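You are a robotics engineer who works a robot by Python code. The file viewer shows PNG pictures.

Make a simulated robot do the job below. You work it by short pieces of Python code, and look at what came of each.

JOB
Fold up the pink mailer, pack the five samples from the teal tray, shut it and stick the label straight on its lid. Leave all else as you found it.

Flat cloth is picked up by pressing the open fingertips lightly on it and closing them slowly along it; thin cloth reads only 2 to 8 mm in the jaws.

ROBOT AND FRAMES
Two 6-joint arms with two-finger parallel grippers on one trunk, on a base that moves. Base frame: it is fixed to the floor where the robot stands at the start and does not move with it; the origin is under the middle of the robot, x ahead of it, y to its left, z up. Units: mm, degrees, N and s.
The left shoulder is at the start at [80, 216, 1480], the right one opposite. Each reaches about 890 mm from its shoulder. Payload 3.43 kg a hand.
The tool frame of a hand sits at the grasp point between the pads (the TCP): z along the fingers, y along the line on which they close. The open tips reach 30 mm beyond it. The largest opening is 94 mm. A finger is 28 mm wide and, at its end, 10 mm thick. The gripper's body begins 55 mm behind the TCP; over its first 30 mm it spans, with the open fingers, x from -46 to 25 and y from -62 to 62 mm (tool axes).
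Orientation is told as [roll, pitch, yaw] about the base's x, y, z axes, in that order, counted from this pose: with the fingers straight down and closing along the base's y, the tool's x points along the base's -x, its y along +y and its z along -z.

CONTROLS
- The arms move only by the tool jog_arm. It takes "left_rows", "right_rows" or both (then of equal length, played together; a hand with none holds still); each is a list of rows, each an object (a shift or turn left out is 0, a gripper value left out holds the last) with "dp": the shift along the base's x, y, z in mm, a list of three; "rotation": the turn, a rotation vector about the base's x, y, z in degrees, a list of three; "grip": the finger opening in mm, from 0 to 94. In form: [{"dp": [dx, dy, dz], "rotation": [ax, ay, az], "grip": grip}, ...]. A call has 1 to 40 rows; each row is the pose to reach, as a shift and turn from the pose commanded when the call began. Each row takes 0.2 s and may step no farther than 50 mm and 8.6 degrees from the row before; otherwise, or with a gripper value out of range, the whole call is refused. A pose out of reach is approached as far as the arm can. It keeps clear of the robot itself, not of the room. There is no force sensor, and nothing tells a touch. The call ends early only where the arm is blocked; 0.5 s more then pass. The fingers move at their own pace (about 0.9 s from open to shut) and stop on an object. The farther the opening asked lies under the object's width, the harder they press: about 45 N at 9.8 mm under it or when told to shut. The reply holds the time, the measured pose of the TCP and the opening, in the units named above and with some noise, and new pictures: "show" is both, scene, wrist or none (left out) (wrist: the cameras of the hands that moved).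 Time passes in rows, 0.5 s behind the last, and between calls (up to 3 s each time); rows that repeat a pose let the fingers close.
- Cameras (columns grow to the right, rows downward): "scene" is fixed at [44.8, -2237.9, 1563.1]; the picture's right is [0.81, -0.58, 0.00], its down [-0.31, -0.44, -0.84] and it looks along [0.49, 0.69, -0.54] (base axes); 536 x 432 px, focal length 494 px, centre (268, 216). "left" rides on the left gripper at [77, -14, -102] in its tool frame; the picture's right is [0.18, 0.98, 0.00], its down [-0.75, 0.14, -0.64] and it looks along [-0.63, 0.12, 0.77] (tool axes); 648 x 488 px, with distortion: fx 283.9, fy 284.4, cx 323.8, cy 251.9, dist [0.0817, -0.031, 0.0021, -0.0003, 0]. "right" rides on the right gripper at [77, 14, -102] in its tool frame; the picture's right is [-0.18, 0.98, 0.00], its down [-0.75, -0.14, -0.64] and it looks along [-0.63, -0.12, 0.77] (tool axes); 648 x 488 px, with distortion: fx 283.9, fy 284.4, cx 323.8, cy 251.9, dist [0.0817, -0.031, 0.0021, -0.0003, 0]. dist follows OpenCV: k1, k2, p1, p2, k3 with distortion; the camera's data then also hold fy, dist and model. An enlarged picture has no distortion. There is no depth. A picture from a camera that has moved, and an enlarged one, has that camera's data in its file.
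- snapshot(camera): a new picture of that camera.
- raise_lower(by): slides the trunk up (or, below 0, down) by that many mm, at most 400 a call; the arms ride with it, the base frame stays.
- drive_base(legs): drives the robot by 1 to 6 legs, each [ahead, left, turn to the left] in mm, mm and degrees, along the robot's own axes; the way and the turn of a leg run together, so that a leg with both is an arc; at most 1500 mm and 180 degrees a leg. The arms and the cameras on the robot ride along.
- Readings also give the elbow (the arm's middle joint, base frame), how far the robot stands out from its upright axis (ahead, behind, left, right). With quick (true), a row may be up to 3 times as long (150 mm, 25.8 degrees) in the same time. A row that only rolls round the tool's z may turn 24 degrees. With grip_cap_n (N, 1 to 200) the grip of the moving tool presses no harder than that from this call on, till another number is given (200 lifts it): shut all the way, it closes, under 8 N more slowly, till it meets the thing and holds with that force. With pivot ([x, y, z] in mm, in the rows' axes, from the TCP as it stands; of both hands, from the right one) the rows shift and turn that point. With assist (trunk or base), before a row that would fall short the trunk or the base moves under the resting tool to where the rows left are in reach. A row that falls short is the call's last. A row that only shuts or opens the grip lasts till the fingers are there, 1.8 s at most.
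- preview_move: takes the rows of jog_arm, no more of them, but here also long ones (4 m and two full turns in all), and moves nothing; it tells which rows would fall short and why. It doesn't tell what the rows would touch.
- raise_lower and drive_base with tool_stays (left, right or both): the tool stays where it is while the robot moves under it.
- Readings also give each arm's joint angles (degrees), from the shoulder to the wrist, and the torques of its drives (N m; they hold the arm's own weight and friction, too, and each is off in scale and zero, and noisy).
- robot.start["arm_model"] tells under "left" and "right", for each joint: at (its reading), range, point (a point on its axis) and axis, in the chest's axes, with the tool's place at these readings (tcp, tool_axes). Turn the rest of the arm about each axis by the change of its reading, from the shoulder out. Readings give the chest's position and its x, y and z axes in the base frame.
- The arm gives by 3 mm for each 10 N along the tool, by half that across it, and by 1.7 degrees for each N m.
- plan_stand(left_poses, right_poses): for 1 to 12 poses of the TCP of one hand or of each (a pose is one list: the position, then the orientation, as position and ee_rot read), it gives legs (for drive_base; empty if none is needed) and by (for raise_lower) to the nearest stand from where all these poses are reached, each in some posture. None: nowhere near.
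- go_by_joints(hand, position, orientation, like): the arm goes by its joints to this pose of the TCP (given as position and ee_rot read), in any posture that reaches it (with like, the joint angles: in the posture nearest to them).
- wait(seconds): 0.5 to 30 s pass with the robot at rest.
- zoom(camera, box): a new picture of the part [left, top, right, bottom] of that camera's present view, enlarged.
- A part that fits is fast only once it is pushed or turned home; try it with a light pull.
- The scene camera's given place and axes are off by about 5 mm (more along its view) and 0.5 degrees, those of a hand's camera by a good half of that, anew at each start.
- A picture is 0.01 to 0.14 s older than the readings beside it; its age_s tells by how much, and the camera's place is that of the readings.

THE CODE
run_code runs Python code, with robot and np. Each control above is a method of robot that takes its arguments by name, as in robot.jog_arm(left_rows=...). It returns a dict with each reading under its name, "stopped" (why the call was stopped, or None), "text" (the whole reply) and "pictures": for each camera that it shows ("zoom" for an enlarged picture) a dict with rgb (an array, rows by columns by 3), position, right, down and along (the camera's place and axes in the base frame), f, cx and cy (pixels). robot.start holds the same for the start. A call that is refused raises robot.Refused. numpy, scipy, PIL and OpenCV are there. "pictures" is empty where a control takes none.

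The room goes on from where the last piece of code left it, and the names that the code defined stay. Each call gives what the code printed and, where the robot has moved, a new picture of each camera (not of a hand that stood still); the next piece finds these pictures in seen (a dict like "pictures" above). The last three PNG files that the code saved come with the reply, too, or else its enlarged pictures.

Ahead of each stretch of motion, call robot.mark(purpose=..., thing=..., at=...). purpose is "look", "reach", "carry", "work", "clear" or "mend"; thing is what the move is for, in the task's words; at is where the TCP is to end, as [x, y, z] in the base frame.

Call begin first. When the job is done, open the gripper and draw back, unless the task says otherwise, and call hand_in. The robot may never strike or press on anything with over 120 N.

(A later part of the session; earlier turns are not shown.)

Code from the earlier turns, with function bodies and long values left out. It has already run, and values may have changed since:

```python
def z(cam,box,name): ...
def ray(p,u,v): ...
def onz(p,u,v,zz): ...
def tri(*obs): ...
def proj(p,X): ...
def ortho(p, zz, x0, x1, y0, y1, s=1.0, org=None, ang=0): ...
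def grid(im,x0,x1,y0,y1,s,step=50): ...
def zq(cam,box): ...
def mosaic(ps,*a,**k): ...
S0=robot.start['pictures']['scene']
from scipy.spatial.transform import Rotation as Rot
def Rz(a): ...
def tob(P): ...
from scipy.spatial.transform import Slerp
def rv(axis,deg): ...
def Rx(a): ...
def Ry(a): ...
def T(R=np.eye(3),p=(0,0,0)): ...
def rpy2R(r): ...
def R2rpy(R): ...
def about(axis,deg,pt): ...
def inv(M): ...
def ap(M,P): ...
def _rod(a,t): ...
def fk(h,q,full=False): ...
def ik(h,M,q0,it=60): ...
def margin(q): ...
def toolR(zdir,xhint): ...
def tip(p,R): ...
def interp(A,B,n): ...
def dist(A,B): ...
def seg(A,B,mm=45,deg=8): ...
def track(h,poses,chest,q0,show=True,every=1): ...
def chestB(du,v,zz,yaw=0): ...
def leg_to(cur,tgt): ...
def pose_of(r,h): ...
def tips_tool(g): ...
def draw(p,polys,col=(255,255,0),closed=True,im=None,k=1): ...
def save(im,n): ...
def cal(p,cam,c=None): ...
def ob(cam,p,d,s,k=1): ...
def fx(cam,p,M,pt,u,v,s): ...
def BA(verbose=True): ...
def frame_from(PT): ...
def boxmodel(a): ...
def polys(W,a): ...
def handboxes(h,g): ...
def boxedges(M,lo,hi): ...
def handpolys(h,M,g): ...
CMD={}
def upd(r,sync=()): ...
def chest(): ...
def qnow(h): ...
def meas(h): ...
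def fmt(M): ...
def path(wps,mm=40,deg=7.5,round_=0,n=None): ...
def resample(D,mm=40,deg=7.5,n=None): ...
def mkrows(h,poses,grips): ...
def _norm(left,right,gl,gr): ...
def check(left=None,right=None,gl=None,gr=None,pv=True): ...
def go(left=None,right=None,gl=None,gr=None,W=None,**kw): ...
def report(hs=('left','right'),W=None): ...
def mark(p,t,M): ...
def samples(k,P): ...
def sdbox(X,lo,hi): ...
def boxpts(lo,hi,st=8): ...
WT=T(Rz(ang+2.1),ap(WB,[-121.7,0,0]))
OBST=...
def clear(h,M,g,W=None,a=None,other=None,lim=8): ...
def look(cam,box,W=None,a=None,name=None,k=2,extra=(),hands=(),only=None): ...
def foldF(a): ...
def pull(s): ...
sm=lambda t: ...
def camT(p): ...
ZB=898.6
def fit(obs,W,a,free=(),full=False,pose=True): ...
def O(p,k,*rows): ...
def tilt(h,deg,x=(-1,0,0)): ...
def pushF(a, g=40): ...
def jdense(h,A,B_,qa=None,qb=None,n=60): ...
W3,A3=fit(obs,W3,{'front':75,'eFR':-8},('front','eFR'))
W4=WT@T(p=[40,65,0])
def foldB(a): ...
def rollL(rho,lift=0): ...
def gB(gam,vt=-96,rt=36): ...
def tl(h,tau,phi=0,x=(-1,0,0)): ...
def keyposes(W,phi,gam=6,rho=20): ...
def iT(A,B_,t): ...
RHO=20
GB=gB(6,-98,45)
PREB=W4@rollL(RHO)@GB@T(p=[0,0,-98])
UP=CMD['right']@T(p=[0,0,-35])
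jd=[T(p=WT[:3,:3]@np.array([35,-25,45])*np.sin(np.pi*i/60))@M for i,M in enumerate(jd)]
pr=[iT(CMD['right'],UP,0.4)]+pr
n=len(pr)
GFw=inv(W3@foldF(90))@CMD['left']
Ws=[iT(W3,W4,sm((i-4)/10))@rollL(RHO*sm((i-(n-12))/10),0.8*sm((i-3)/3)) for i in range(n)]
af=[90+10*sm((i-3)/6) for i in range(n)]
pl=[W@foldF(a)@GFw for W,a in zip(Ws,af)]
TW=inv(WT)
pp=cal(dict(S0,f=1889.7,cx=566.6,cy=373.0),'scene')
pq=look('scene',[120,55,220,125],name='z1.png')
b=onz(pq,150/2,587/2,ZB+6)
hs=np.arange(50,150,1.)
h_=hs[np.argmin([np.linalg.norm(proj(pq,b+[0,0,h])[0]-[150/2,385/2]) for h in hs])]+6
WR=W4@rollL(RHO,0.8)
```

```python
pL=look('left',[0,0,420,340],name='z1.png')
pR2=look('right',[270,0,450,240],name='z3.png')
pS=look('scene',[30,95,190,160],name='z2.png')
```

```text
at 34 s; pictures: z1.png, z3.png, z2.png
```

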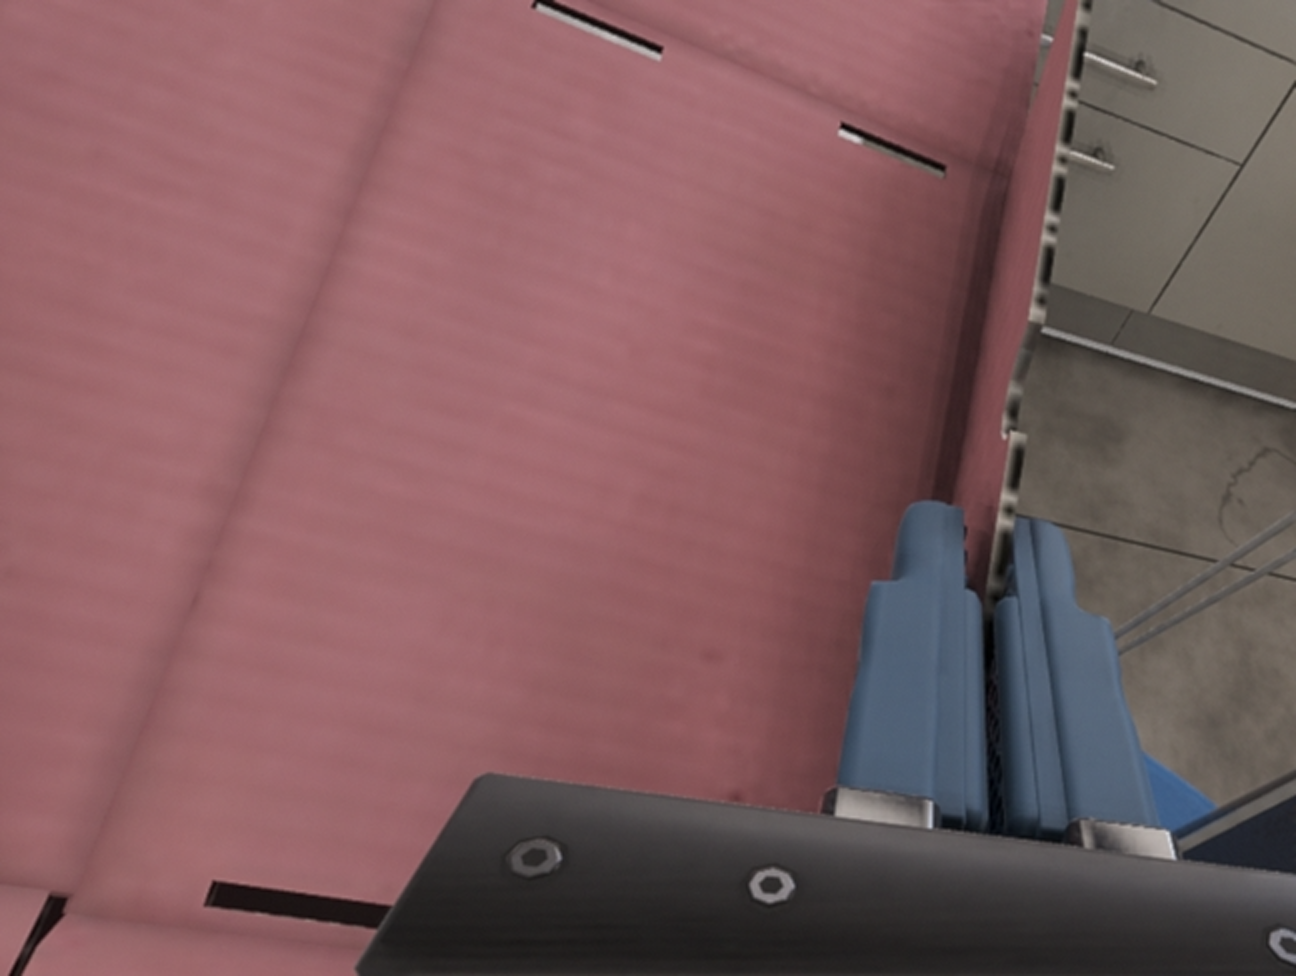

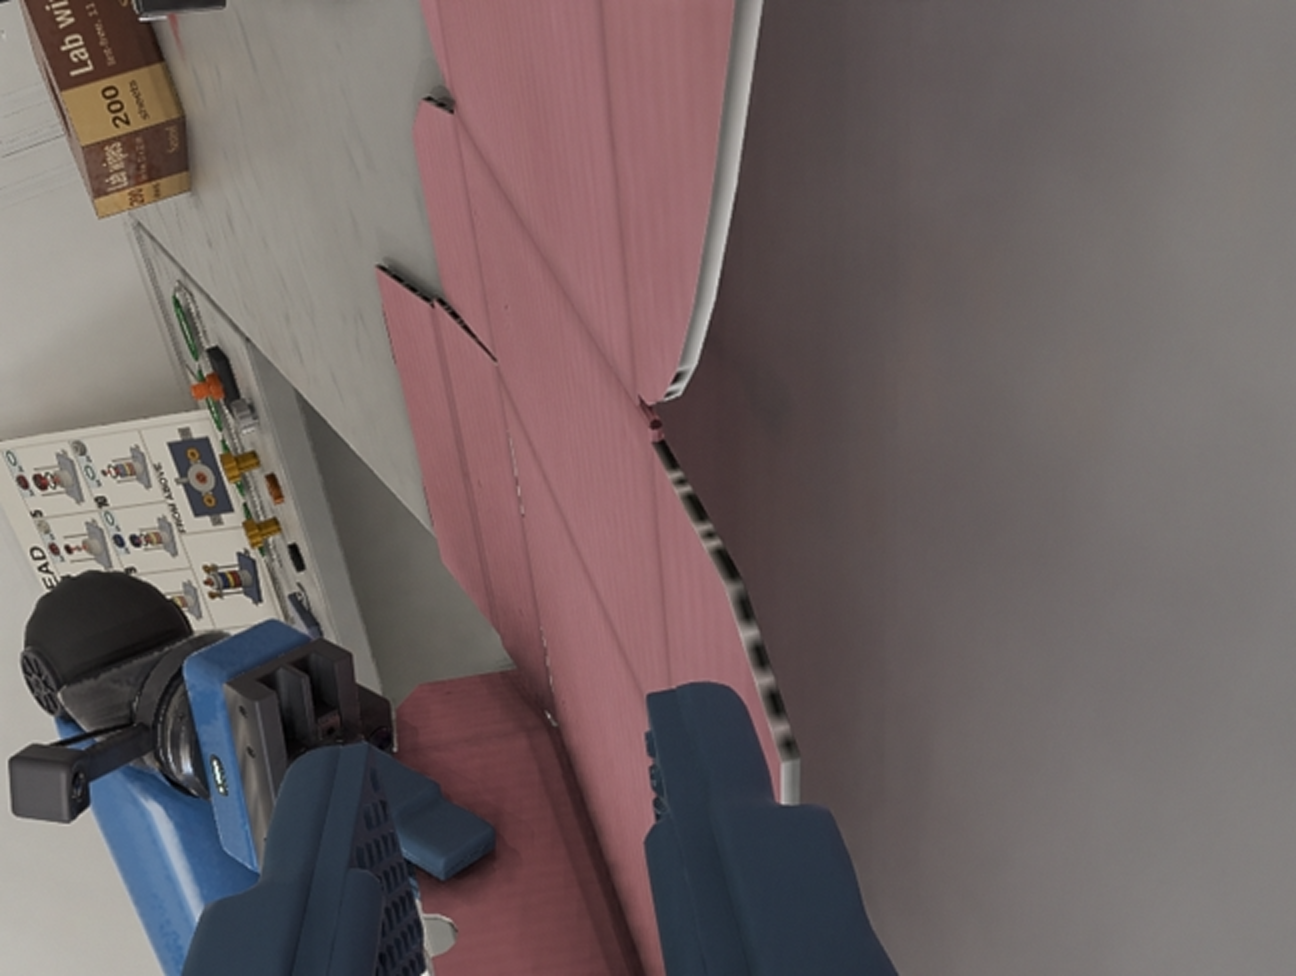

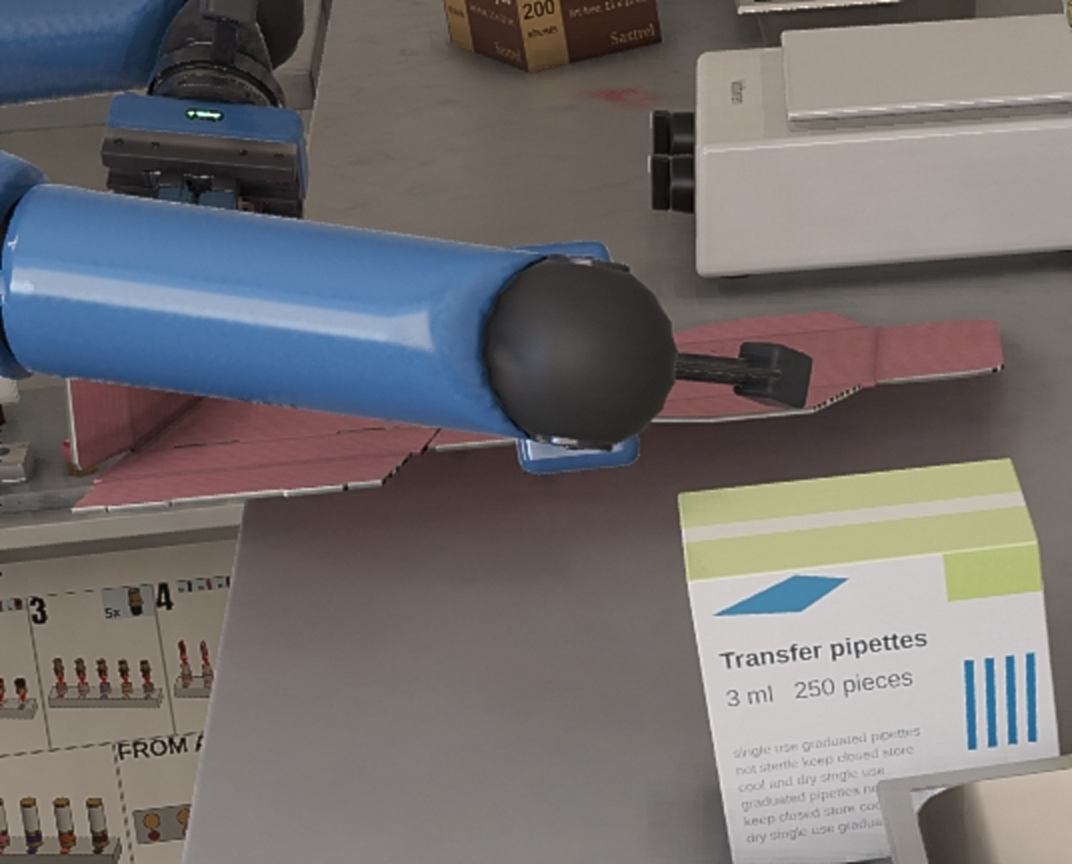

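```python
obs=O(pL,2,(535,4,'floor',(52.5,-106.3)),(662,54,'floor',(23,-106.3)),(839,128,'floor',(-23,-106.3)),(945,171,'floor',(-52.5,-106.3)),(209,894,'floor',(52.5,106.3)),(1015,432,'front',(-142.5,10,1.35)),(1037,322,'front',(-142.5,-10,1.35)))+\
 O(pR2,2,(656,441,'eBR',(141,-110.3,1.35)),(790,757,'eBR',(138,-153,1.35)),(378,267,'iL',(66,259.3)),(496,360,'floor',(72.7,113)),(436,299,'oL',(72.7,184)))+\
 O(pS,2,(75,511,'iR',(-66,-259.3,1.35)),(383,484,'iR',(66,-259.3,1.35)),(420,451,'oR',(72.7,-184,1.35)),(815,409,'dR',(255,-166,1.35)),(875,385,'lid',(283,-103.5,1.35)),(836,313,'dL',(255,166)),(870,327,'lid',(283,103.5)))
W5,A5=fit(obs,WR,{'front':100,'oL':10,'dL':10},('front','back','lid','oR','iR','eBR','dR','oL','iL','dL'),full=True)
D=inv(W4)@W5; print(D[:3,3],Rot.from_matrix(D[:3,:3]).as_euler('xyz',degrees=True))
for k,P in polys(D,A5).items():
    if k in('floor','back','lid','eBR'): print(k,np.round(P).tolist())
```

```text
shift [  0.29  -0.83  -3.88   8.51  -1.29 -14.64] {'front': np.float64(97.7), 'back': np.float64(2.6), 'lid': np.float64(-5.5), 'oR': np.float64(4.2), 'iR': np.float64(-2.9), 'eBR': np.float64(1.3), 'dR': np.float64(1.9), 'oL': np.float64(9.4), 'iL': np.float64(2.6), 'dL': np.float64(-1.6)} res mm [ 3.5  2.   1.4  1.4  8.2  3.7  0.8  1.  22.9  4.6  2.   3.2  4.5  3.5  2.2  1.6  2.2  6.1  3.1]
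[ 0.29  1.03 25.97] [-11.46  -2.59  -3.39]
floor [[-79.0, -105.0, 46.0], [64.0, -113.0, 53.0], [79.0, 108.0, 8.0], [-63.0, 116.0, 2.0]]
back [[64.0, -111.0, 52.0], [135.0, -114.0, 59.0], [150.0, 101.0, 15.0], [79.0, 105.0, 9.0]]
lid [[135.0, -108.0, 57.0], [275.0, -117.0, 57.0], [289.0, 85.0, 16.0], [149.0, 95.0, 16.0]]
eBR [[67.0, -111.0, 53.0], [63.0, -172.0, 67.0], [66.0, -176.0, 68.0], [113.0, -178.0, 72.0], [127.0, -156.0, 68.0], [133.0, -114.0, 59.0]]
at 34 s; pictures: none, as the robot has not moved
```

```python
obs[8]=(pR2,790/2,757/2,'eBR',(125,-177,1.35)); obs.append((pR2,735/2,580/2,'eBR',(138,-153,1.35)))
W5,A5=fit(obs,WR,{'front':100,'oL':10,'dL':10},('front','back','lid','oR','iR','eBR','dR','oL','iL','dL'),full=True)
D=inv(W4)@W5; print(D[:3,3],Rot.from_matrix(D[:3,:3]).as_euler('xyz',degrees=True))
for k,P in polys(D,A5).items():
    if k in('floor','back','lid','eBR','dL'): print(k,np.round(P).tolist())
print('wall in left hand',np.round(ap(inv(meas('left')),polys(W5,A5)['front'])))
```

```text
shift [  0.05   2.9   -3.39   8.08  -0.6  -11.3 ] {'front': np.float64(98.3), 'back': np.float64(0.5), 'lid': np.float64(-2.4), 'oR': np.float64(1.1), 'iR': np.float64(-0.6), 'eBR': np.float64(0.5), 'dR': np.float64(0.9), 'oL': np.float64(8.7), 'iL': np.float64(3.9), 'dL': np.float64(-0.2)} res mm [1.3 0.1 0.7 0.6 3.5 2.1 0.5 2.5 0.3 3.6 1.5 3.  1.7 1.7 0.  0.2 1.1 7.6 1.8 0.4]
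[ 0.05  5.68 27.83] [-11.89  -1.75  -3.06]
floor [[-78.0, -101.0, 50.0], [65.0, -108.0, 55.0], [78.0, 113.0, 8.0], [-65.0, 120.0, 4.0]]
back [[65.0, -106.0, 54.0], [136.0, -109.0, 57.0], [149.0, 106.0, 11.0], [78.0, 110.0, 9.0]]
lid [[136.0, -103.0, 55.0], [276.0, -111.0, 55.0], [289.0, 91.0, 13.0], [148.0, 100.0, 13.0]]
dL [[151.0, 99.0, 13.0], [156.0, 113.0, 10.0], [173.0, 132.0, 6.0], [192.0, 145.0, 2.0], [214.0, 157.0, -0.0], [264.0, 154.0, -0.0], [282.0, 92.0, 13.0]]
eBR [[68.0, -106.0, 54.0], [64.0, -167.0, 68.0], [67.0, -171.0, 69.0], [114.0, -173.0, 71.0], [129.0, -151.0, 66.0], [134.0, -109.0, 57.0]]
wall in left hand [[ 43.   2. 179.]
 [ 99.   5. 136.]
 [-32.  -2. -41.]
 [-89.  -5.   2.]]
at 34 s; pictures: none, as the robot has not moved
```

```python
def nudge(h,d,W=None):
    CMD[h]=CMD[h].copy(); CMD[h][:3,3]+=(W4 if W is None else W)[:3,:3]@np.array(d,float)
nudge('right',[-0.5,-5.3,2.4]); nudge('left',[0.2,-0.8,-1.1])
GBw=W5@foldB(A5['back'])@GB
pr=path([CMD['right'],GBw@T(p=[0,-4,-88]),GBw@T(p=[0,0,-55]),GBw],24,6,round_=16)
check(right=pr)
for M in pr: print(np.round(ap(inv(W5)@M,[0,0,30])),clear('right',M,34,W5,A5,lim=14))
```

```text
right 6 rows; margin 9 maxstep [2. 1. 8. 2. 2. 7.] err 0.0 end [  9.  25.  40.  74. -95. 152.]
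every row is in reach
[ 132. -189.   21.] {'tip+1/eBR': 12.4, 'wrist/pipettes': -3.3}
[ 126. -180.    7.] {'tip+1/eBR': 11.6, 'wrist/pipettes': 8.3}
[ 123. -160.    3.] {'wrist/pipettes': 10.6}
[ 121. -139.    2.] {'wrist/pipettes': 11.5}
[ 119. -119.    2.] {}
[116. -98.   2.] {'rail/eBR': 4.2, 'side/iR': 11.4, 'rail/bench': 10.0}
at 34 s; pictures: scene
```

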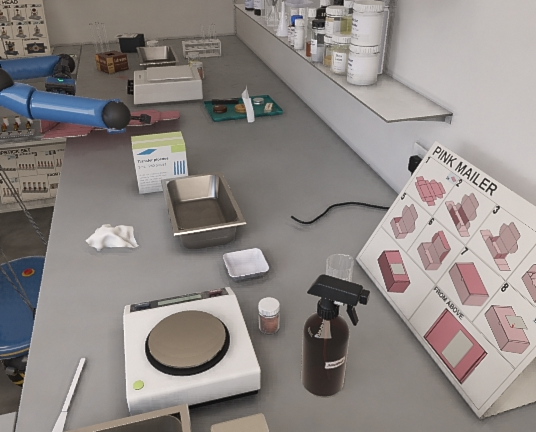

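```python
_hb=handboxes
def handboxes(h,g):
    B=_hb(h,g); B['wrist']=(np.array([-40.,-40,-205]),np.array([40.,40,-125])); return B
def ballclear(M):
    c=ap(inv(WT)@M,[[0,0,-205]]); return {k:round(float(sdbox(c,np.array(a,float),np.array(b,float))[0]-46),1) for k,(a,b) in OBST.items()}
GBw=W5@foldB(A5['back'])@GB
w1=T(p=W4[:3,:3]@[-8,0,0])@iT(CMD['right'],GBw@T(p=[0,-4,-88]),0.45)
pr=[w1]+path([w1,T(p=W4[:3,:3]@[-6,0,0])@GBw@T(p=[0,-3,-86]),GBw@T(p=[-3,0,-55]),GBw],24,6,round_=12)
print(ballclear(CMD['right']))
for M in pr: print(np.round(ap(inv(W5)@M,[0,0,30])),clear('right',M,34,W5,A5,lim=14),ballclear(M))
check(right=pr,pv=False)
```

```text
{'bench': 143.1, 'hotplate': 595.5, 'pipettes': 19.7}
[ 125. -190.   24.] {'tip+1/eBR': 12.8, 'wrist/pipettes': 8.4} {'bench': 114.4, 'hotplate': 597.8, 'pipettes': 11.1}
[ 120. -182.    7.] {'tip+1/eBR': 11.6} {'bench': 81.5, 'hotplate': 596.3, 'pipettes': 13.2}
[ 119. -162.    3.] {} {'bench': 70.5, 'hotplate': 577.8, 'pipettes': 18.0}
[ 119. -140.    2.] {} {'bench': 65.3, 'hotplate': 557.2, 'pipettes': 27.6}
[ 118. -119.    2.] {'side/iR': 13.3} {'bench': 60.8, 'hotplate': 536.5, 'pipettes': 41.5}
[116. -98.   2.] {'rail/eBR': 4.2, 'side/iR': 11.4, 'rail/bench': 10.0} {'bench': 56.4, 'hotplate': 515.8, 'pipettes': 57.7}
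right 6 rows; margin 8 maxstep [3. 1. 8. 2. 3. 7.] err 0.0 end [  9.  25.  40.  74. -95. 152.]
at 34 s; pictures: none, as the robot has not moved
```

```python
mark('reach','pink mailer back wall',GBw)
r=go(right=pr,gr=34,W=W5)
pR=look('right',[200,20,500,320],W5,A5,name='z1.png',only=['back','eBR','lid','dR'],hands=['right'])
pS=look('scene',[30,75,190,180],W5,A5,name='z2.png')
```

```text
right tip [117.7 -97.4   3.7] z [-0.11  0.99 -0.01] | meas-cmd [1.3 0.6 2. ] [-0.3  0.2  0.1] gap 34.2 q [8.9, 24.3, 0.0, 41.9, 74.3, -94.8, 153.5] tau [0.91, 13.4, -0.77, 6.52, 1.31, -0.17, 0.07]
t 35.5 chest [39.2, -439.2, 1481.3]
at 35 s; pictures: scene, right, z1.png, z2.png
```

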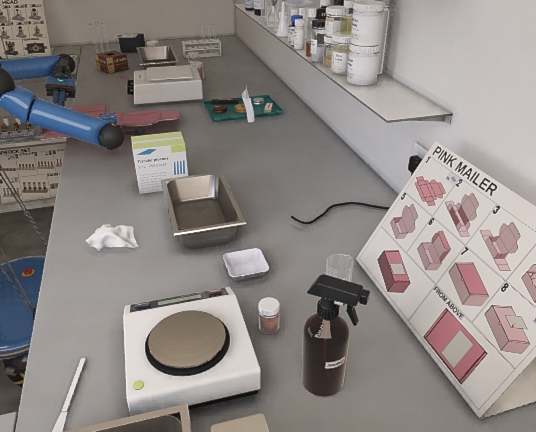

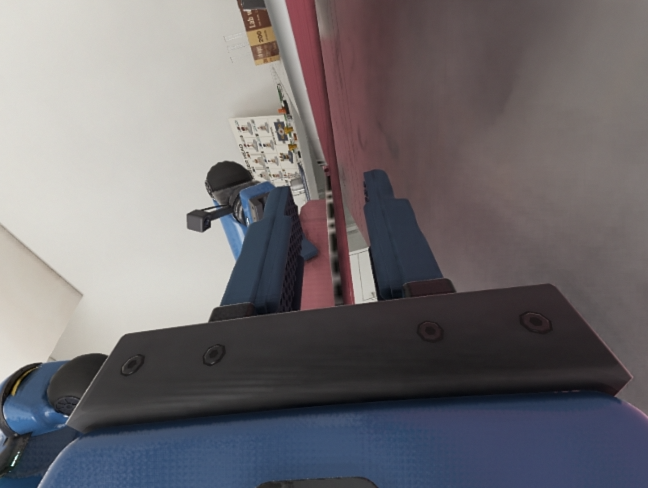

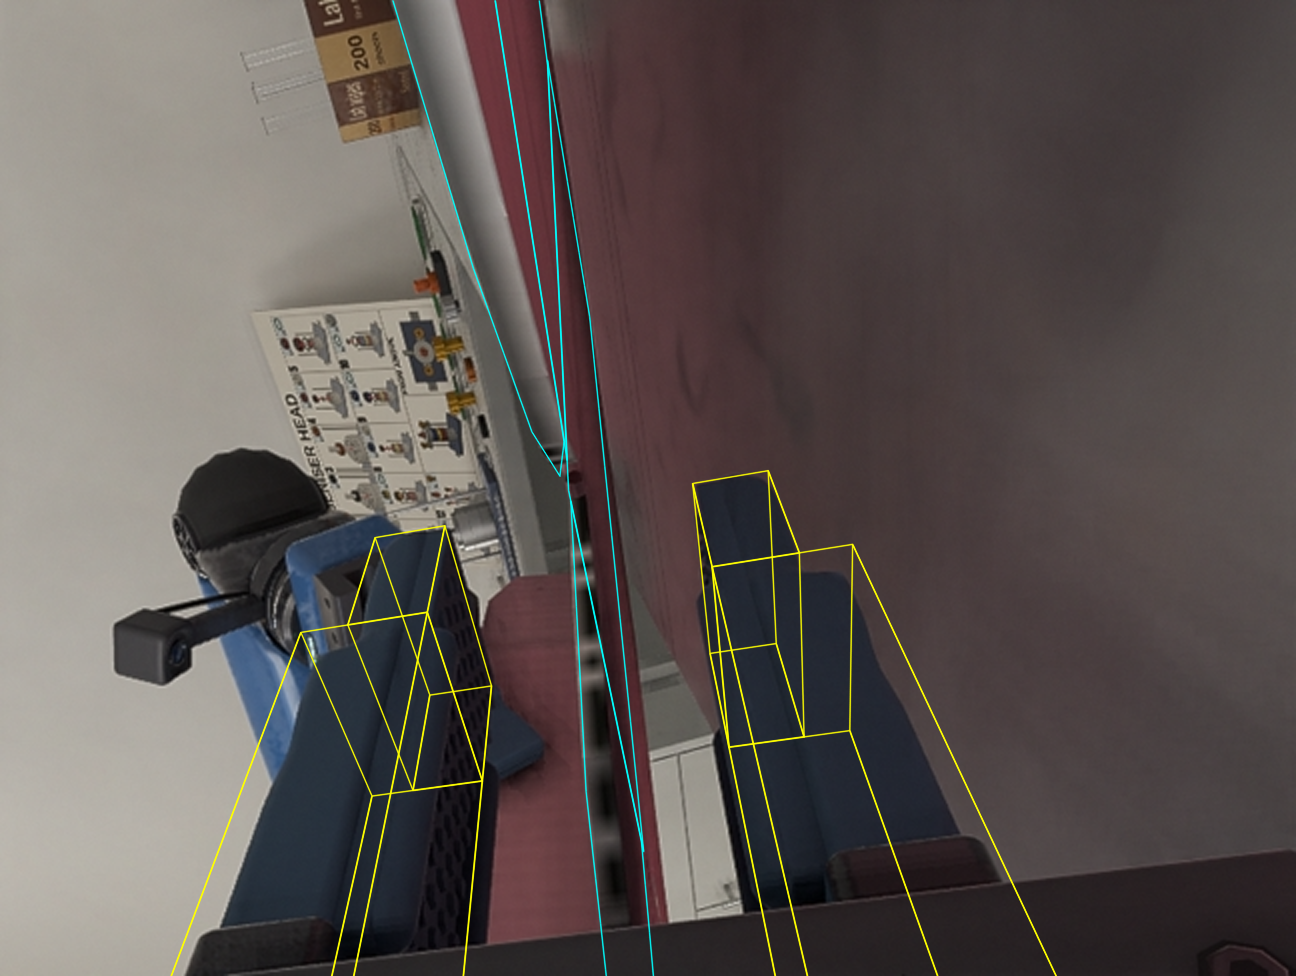

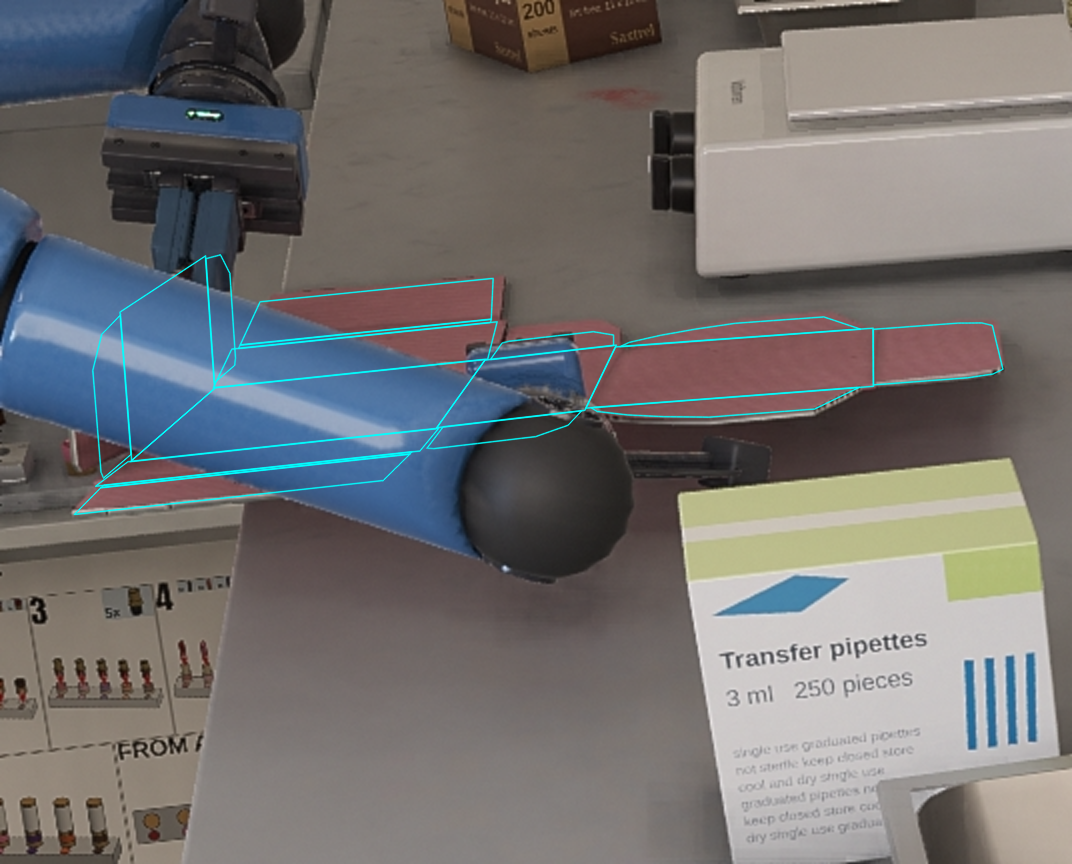

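```python
nudge('right',[1.0,0.3,1.5])
r=go(right=[T(p=W5[:3,:3]@[0,0,-2.2])@CMD['right']],gr=0,W=W5)
pR=look('right',[200,20,500,320],W5,A5,name='z1.png',only=['back','eBR','lid','dR'],hands=['right'])
GBh=inv(W5@foldB(A5['back']))@CMD['right']; GFh=inv(W5@foldF(A5['front']))@CMD['left']; print(fmt(GBh),fmt(GFh))
aa=[3,8,14,21,28,35,42,49,56,62,68,73,76,78]
Ws=[T(p=[0,0,9*np.sin(np.pi*min(1,a/76))+0.5])@iT(W5,W4,sm((a-8)/66)) for a in aa]
pr=[W@foldB(a)@GBh for W,a in zip(Ws,aa)]; pl=[W@foldF(A5['front'])@GFh for W in Ws]
check(left=pl,right=pr)
for a,W,M,N in zip(aa,Ws,pr,pl):
    P=polys(inv(W4)@W,{'back':a})
    print(a,{k:v for k,v in clear('right',M,6.7,W,{'back':a},lim=12).items() if k.split('/')[1] not in('back','eBR')},ballclear(M)['bench'],'left ear low %.0f'%P['eBL'][:,2].min(), [k for k in clear('left',N,6.7,W,{'back':a,'front':98},lim=12) if 'front' not in k])
```

```text
right tip [117.5 -96.6   0.8] z [-0.11  0.99 -0.01] | meas-cmd [ 0.1  1.3 -0.2] [-0.3  0.2  0.1] gap 6.2 q [9.0, 24.7, 0.0, 40.8, 74.2, -94.7, 152.8] tau [0.92, 13.4, -0.85, 5.92, 1.25, -0.3, -0.05]
t 36.2 chest [39.1, -439.4, 1481.3]
p[ 120.7 -127.8    0.7] z[-0.1   0.99  0.  ] x[0.99 0.1  0.  ] p[-144.1   58.1    0.9] z[ 0.59 -0.8  -0.  ] x[-0.8  -0.59  0.06]
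left 14 rows; margin 3 maxstep [1. 1. 1. 2. 1. 1.] err 0.0 end [   9.   -9.  101.   53. -104.   96.]
right 14 rows; margin 18 maxstep [ 0.  1.  4.  1.  0. 10.] err 0.0 end [ 11.  21.  39.  79. -97.  71.]
every row is in reach
3 {'tip-1/lid': 9.2, 'tip+1/lid': 9.7, 'tip-1/dR': 11.7} 60.4 left ear low -3 ['side/eFL']
8 {'tip-1/lid': 9.2, 'tip+1/lid': 9.7, 'tip-1/dR': 11.7} 68.2 left ear low -1 ['side/eFL']
14 {'tip-1/lid': 9.2, 'tip+1/lid': 9.7, 'tip-1/dR': 11.7} 74.9 left ear low 2 ['side/eFL']
21 {'tip-1/lid': 9.2, 'tip+1/lid': 9.7, 'tip-1/dR': 11.7} 77.2 left ear low 5 ['side/eFL']
28 {'tip-1/lid': 9.2, 'tip+1/lid': 9.7, 'tip-1/dR': 11.7} 74.5 left ear low 7 ['side/eFL']
35 {'tip-1/lid': 9.2, 'tip+1/lid': 9.7, 'tip-1/dR': 11.7, 'side/iR': 11.9} 68.0 left ear low 9 ['side/eFL']
42 {'tip-1/lid': 9.2, 'tip+1/lid': 9.7, 'tip-1/dR': 11.7, 'side/iR': 11.6} 59.0 left ear low 10 ['side/eFL']
49 {'tip-1/lid': 9.2, 'tip+1/lid': 9.7, 'tip-1/dR': 11.7, 'side/iR': 11.4} 48.8 left ear low 10 ['side/eFL']
56 {'tip-1/lid': 9.2, 'tip+1/lid': 9.7, 'tip-1/dR': 11.7, 'side/iR': 11.1, 'rail/bench': 11.1} 38.8 left ear low 10 ['side/eFL']
62 {'tip-1/lid': 9.2, 'tip+1/lid': 9.7, 'tip-1/dR': 11.7, 'side/iR': 10.8, 'rail/bench': 10.0, 'side/bench': 8.2} 31.4 left ear low 9 ['side/eFL']
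68 {'tip-1/lid': 9.2, 'tip+1/lid': 9.7, 'tip-1/dR': 11.7, 'side/iR': 10.5, 'rail/bench': 10.8, 'side/bench': 4.9} 26.3 left ear low 7 ['side/eFL']
73 {'tip-1/lid': 9.2, 'tip+1/lid': 9.7, 'tip-1/dR': 11.7, 'side/iR': 10.3, 'side/bench': 4.3} 24.3 left ear low 6 ['side/eFL']
76 {'tip-1/lid': 9.2, 'tip+1/lid': 9.7, 'tip-1/dR': 11.7, 'side/iR': 10.1, 'side/bench': 4.8} 24.2 left ear low 5 ['side/eFL']
78 {'tip-1/lid': 9.2, 'tip+1/lid': 9.7, 'tip-1/dR': 11.7, 'side/iR': 10.0, 'side/bench': 6.0} 24.7 left ear low 5 ['side/eFL']
at 36 s; pictures: scene, right, z1.png
```

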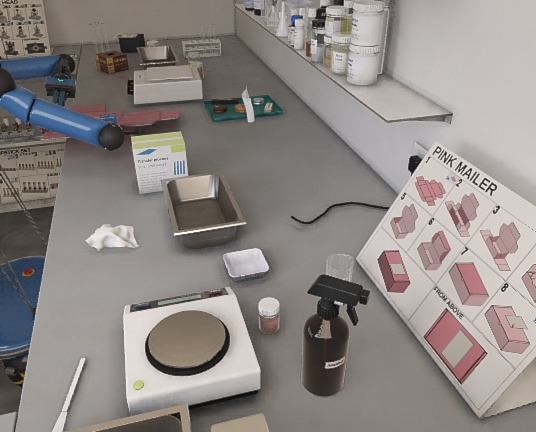

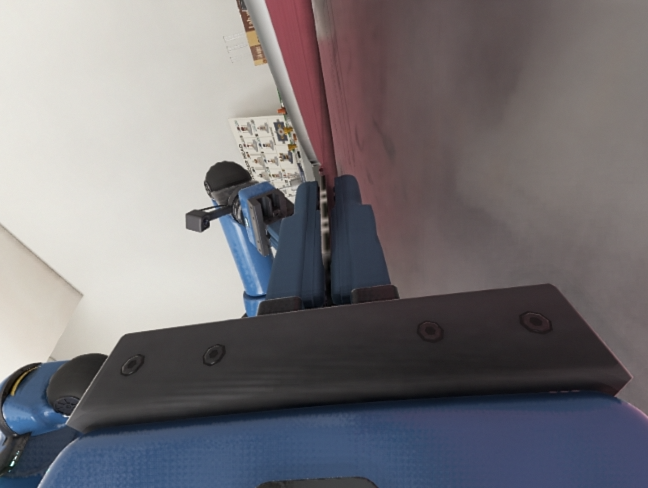

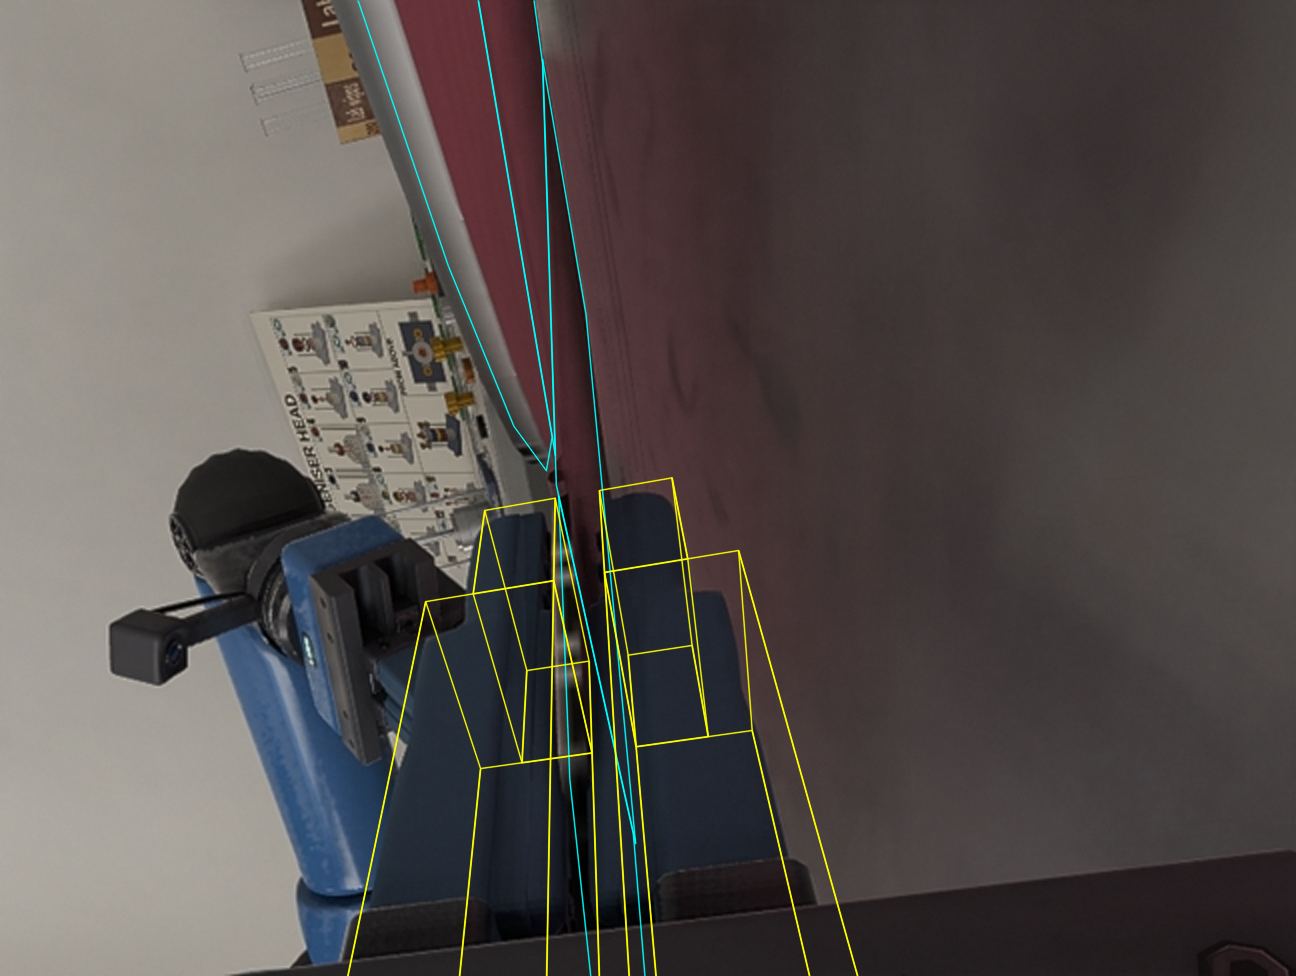

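```python
aa=[3,8,14,21,28,35,42,49,56,63,69,74,78,80]
Ws=[T(p=[0,0,9*np.sin(np.pi*min(1,a/80))+0.5])@iT(W5,W4,sm((a-8)/70)) for a in aa]
pr=[W@foldB(a)@GBh for W,a in zip(Ws,aa)]; pl=[W@foldF(A5['front'])@GFh for W in Ws]
mark('work','pink mailer back wall',pr[-1])
r=go(left=pl,right=pr,W=W4)
A6={'front':98,'back':80,'eFR':-9,'eFL':-9}
pS=look('scene',[20,40,180,180],W4,A6,name='z2.png')
pR=look('right',[0,0,500,380],W4,A6,name='z1.png')
pL=look('left',[0,0,450,340],W4,A6,name='z3.png')
```

```text
left tip [-63.1  32.7  55.2] z [-0.09 -0.8  -0.59] | meas-cmd [ 0.9 -1.3 -0.7] [ 0.2 -0.5 -0.2] gap 6.7 q [8.8, -9.2, 0.0, 101.7, 53.1, -104.0, 95.8] tau [2.45, 4.53, 0.74, 6.94, 0.99, 0.05, -0.1]
right tip [ 79.4 -96.9  47.5] z [-0.02  0.99 -0.11] | meas-cmd [-0.8  1.   0.6] [-0.2  0.4 -0.1] gap 6.3 q [10.5, 19.7, 0.0, 42.7, 79.5, -96.6, 71.7] tau [1.32, 10.44, -0.75, 5.19, 0.23, 0.73, -0.28]
t 39.5 chest [38.4, -439.0, 1479.6]
at 39 s; pictures: scene, right, left, z2.png, z1.png, z3.png
```

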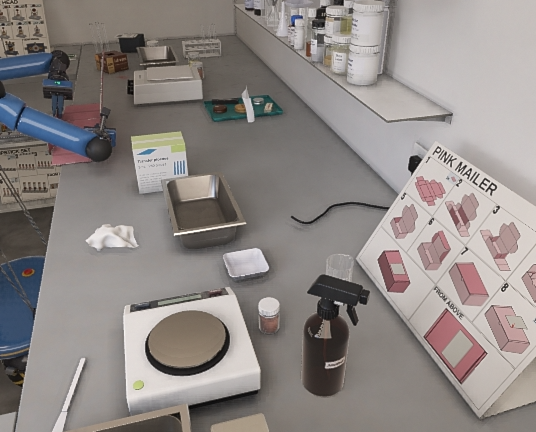

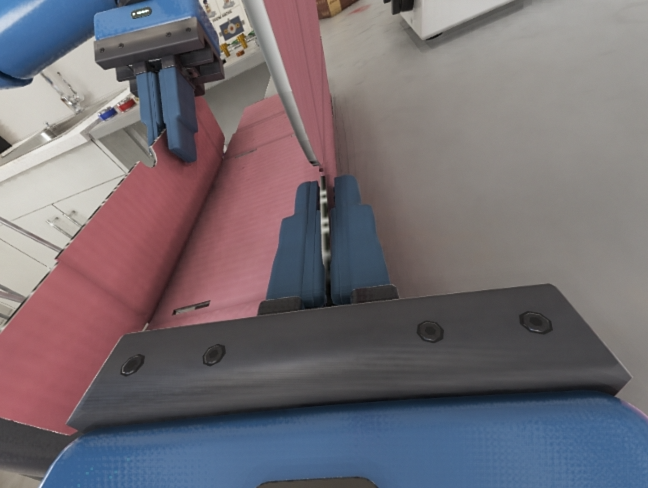

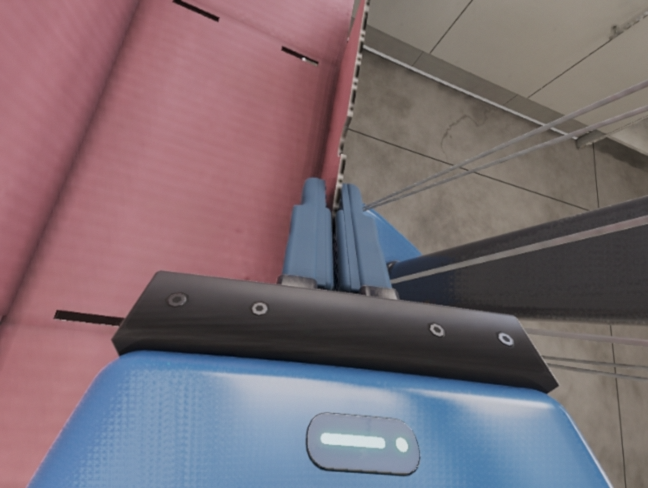

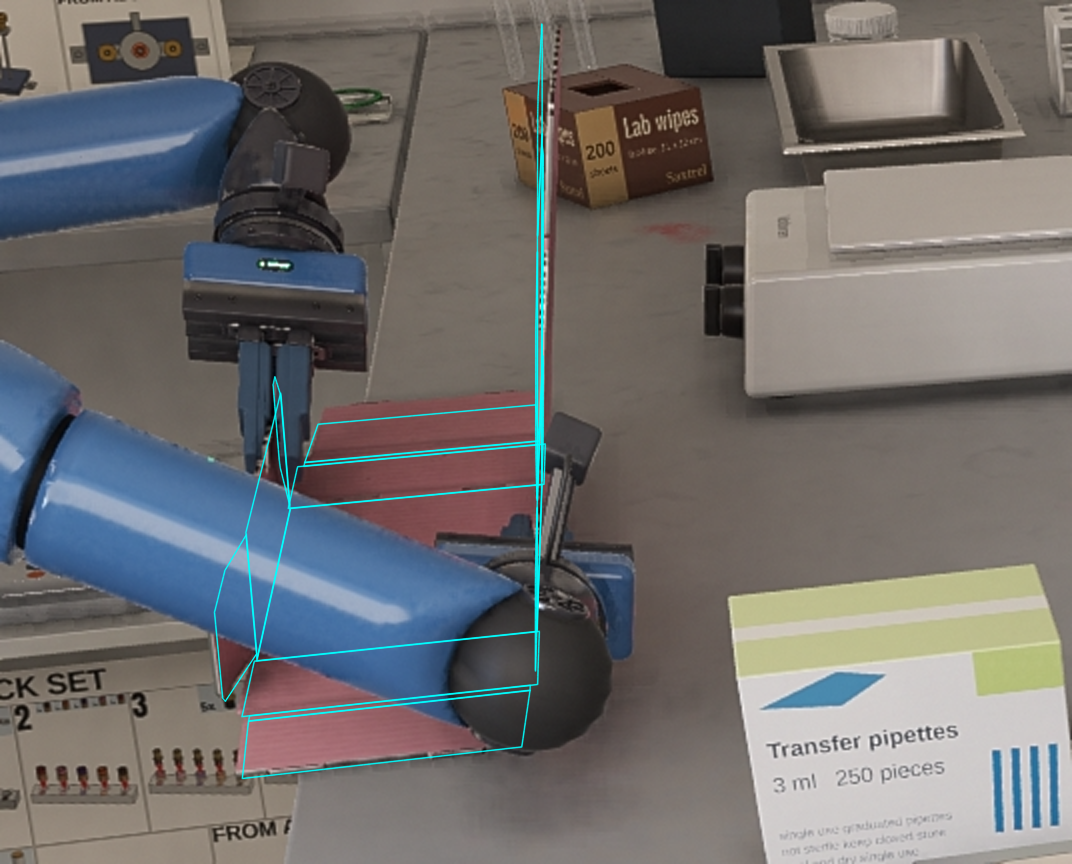

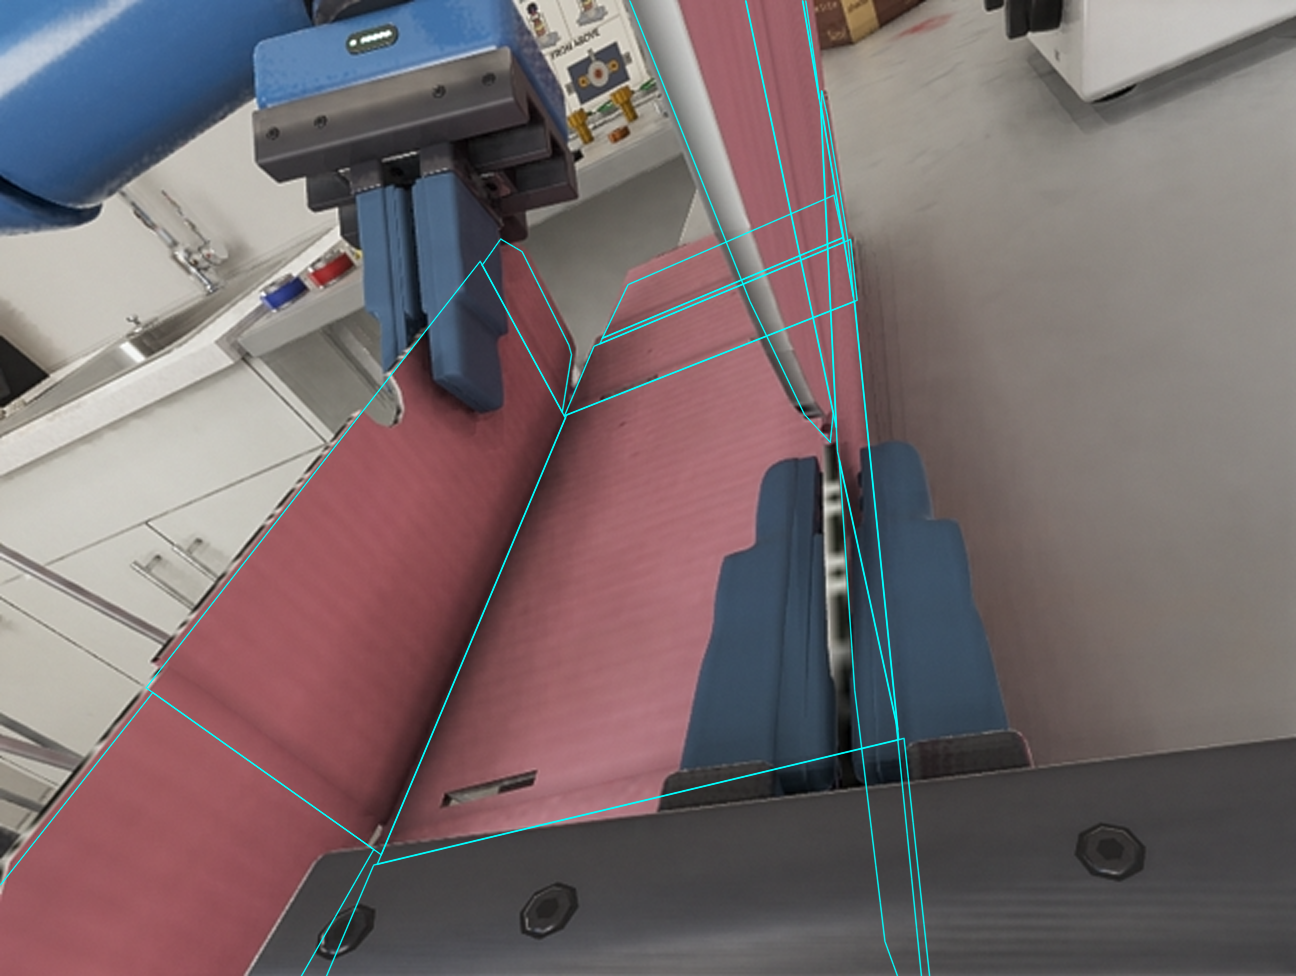

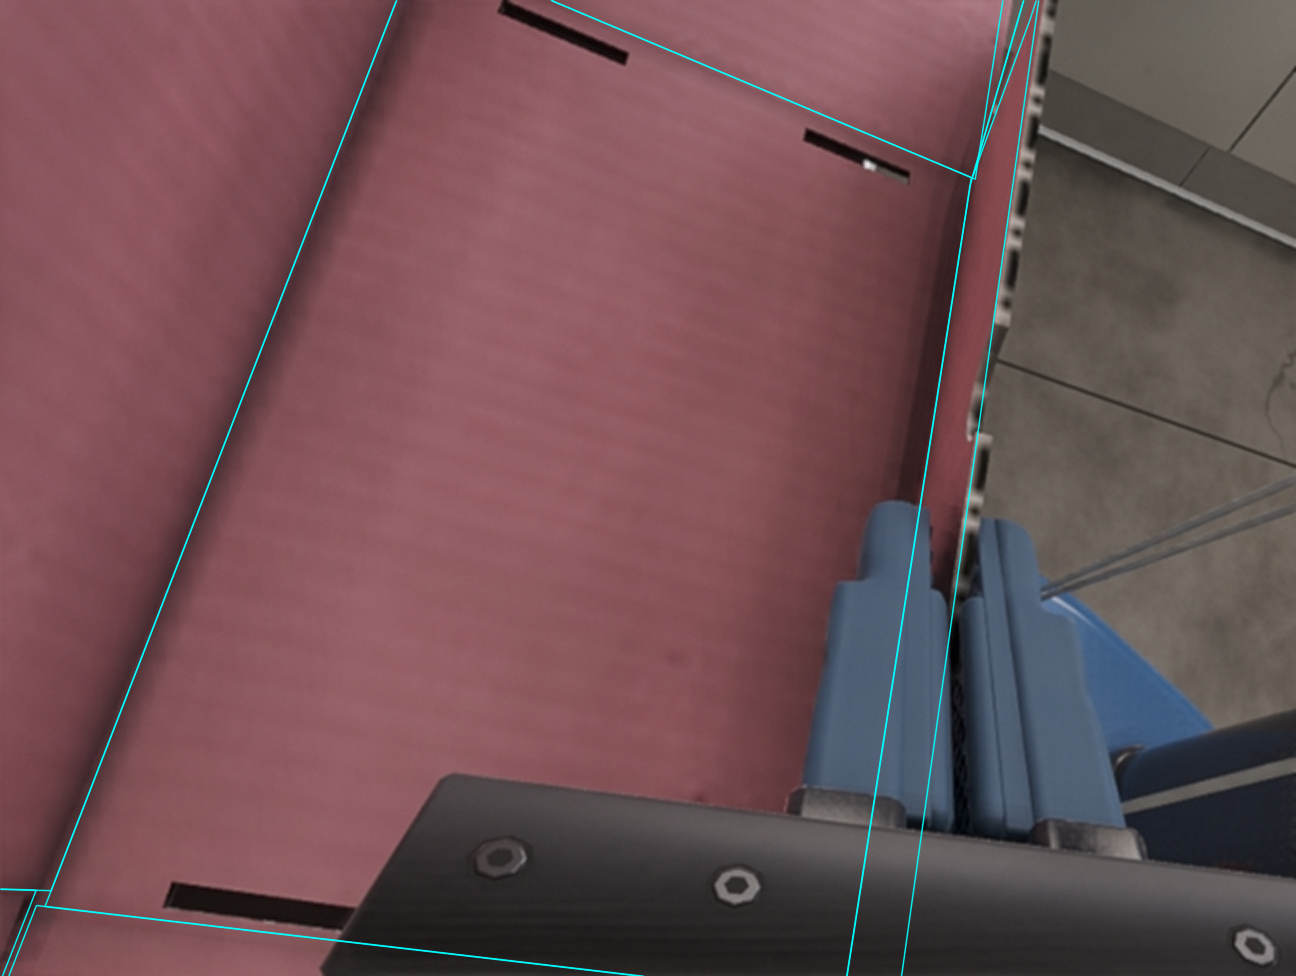

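```python
obs=O(pL,2,(501,6,'floor',(52.5,-106.3)),(627,59,'floor',(23,-106.3)),(806,134,'floor',(-23,-106.3)),(909,178,'floor',(-52.5,-106.3)),(168,895,'floor',(52.5,106.3)),(984,437,'front',(-142.5,10,1.35)),(1003,325,'front',(-142.5,-10,1.35)))+\
 O(pR,2,(442,801,'floor',(-52.5,-106.3)),(535,778,'floor',(-23,-106.3)),(598,393,'floor',(-52.5,106.3)),(657,377,'floor',(-23,106.3)),(156,662,'front',(-142.5,-110.3,1.35)),(629,268,'iL',(-66,259.3)),(826,420,'back',(142.5,-110.3,1.35)))+\
 O(pS,2,(325,409,'iL',(-66,259.3)),(243,773,'iR',(-66,-259.3,1.35)),(352,500,'floor',(-52.5,106.3)),(481,488,'floor',(23,106.3)))
W6,A6=fit(obs,W4,A6,('front','back','oL','oR'),full=True)
D=inv(W4)@W6; print(np.round(polys(D,A6)['floor'],1))
```

```text
shift [ 2.11  4.29 -1.12 -0.27  0.76  0.63] {'front': np.float64(95.9), 'back': np.float64(81.5), 'oL': np.float64(2.2), 'oR': np.float64(-1.1)} res mm [ 3.1  2.6  2.   1.1  4.   1.3  2.3  0.6  1.1  4.3  3.3  2.6  3.9  3.3  2.3  3.3 13.7 11. ]
[[ -71.6 -107.3    3.5]
 [  71.4 -110.1    1.6]
 [  75.8  115.9    0.5]
 [ -67.1  118.7    2.4]]
at 39 s; pictures: none, as the robot has not moved
```

```python
W6,A6=fit(obs[:-2],W4,A6,('front','back','oL','oR'),full=True)
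D=inv(W4)@W6; print(np.round(polys(D,A6)['floor'],1))
W6l,_=fit(obs[:7],W4,A6,('front',),full=True); print(np.round(polys(inv(W4)@W6l,A6)['floor'],1))
W6r,_=fit(obs[7:14],W4,A6,('front',),full=True); print(np.round(polys(inv(W4)@W6r,A6)['floor'],1))
pS=look('scene',[45,95,115,135],W6,A6,name='z2.png')
pR=look('right',[200,70,420,240],W6,A6,name='z1.png')
```

```text
shift [ 0.33  4.71 -0.7  -0.05  0.24  1.49] {'front': np.float64(97.6), 'back': np.float64(80.1), 'oL': np.float64(1.6), 'oR': np.float64(-0.8)} res mm [2.  1.3 0.7 0.1 2.9 1.  2.  1.1 1.1 1.9 1.4 1.8 0.5 2.1 2.2 3.2]
[[ -72.6 -107.4    3.2]
 [  70.4 -109.2    2.6]
 [  73.2  116.8    2.4]
 [ -69.8  118.6    3. ]]
shift [ 0.3   3.1  -0.95 -0.04  0.54  0.23] {'front': np.float64(96.3)} res mm [0.2 0.1 0.1 0.5 0.1 1.1 1.1]
[[ -73.  -108.7    2.3]
 [  69.9 -111.1    1. ]
 [  73.7  114.9    0.8]
 [ -69.3  117.3    2.2]]
shift [ 0.56  5.36 -0.53 -0.09 -0.24  1.87] {'front': np.float64(98.5)} res mm [0.2 0.2 1.9 1.8 0.6 0.7 0.6]
[[ -72.  -107.     3.1]
 [  71.  -108.3    3.7]
 [  73.1  117.7    3.3]
 [ -69.9  119.     2.7]]
at 39 s; pictures: z2.png, z1.png
```

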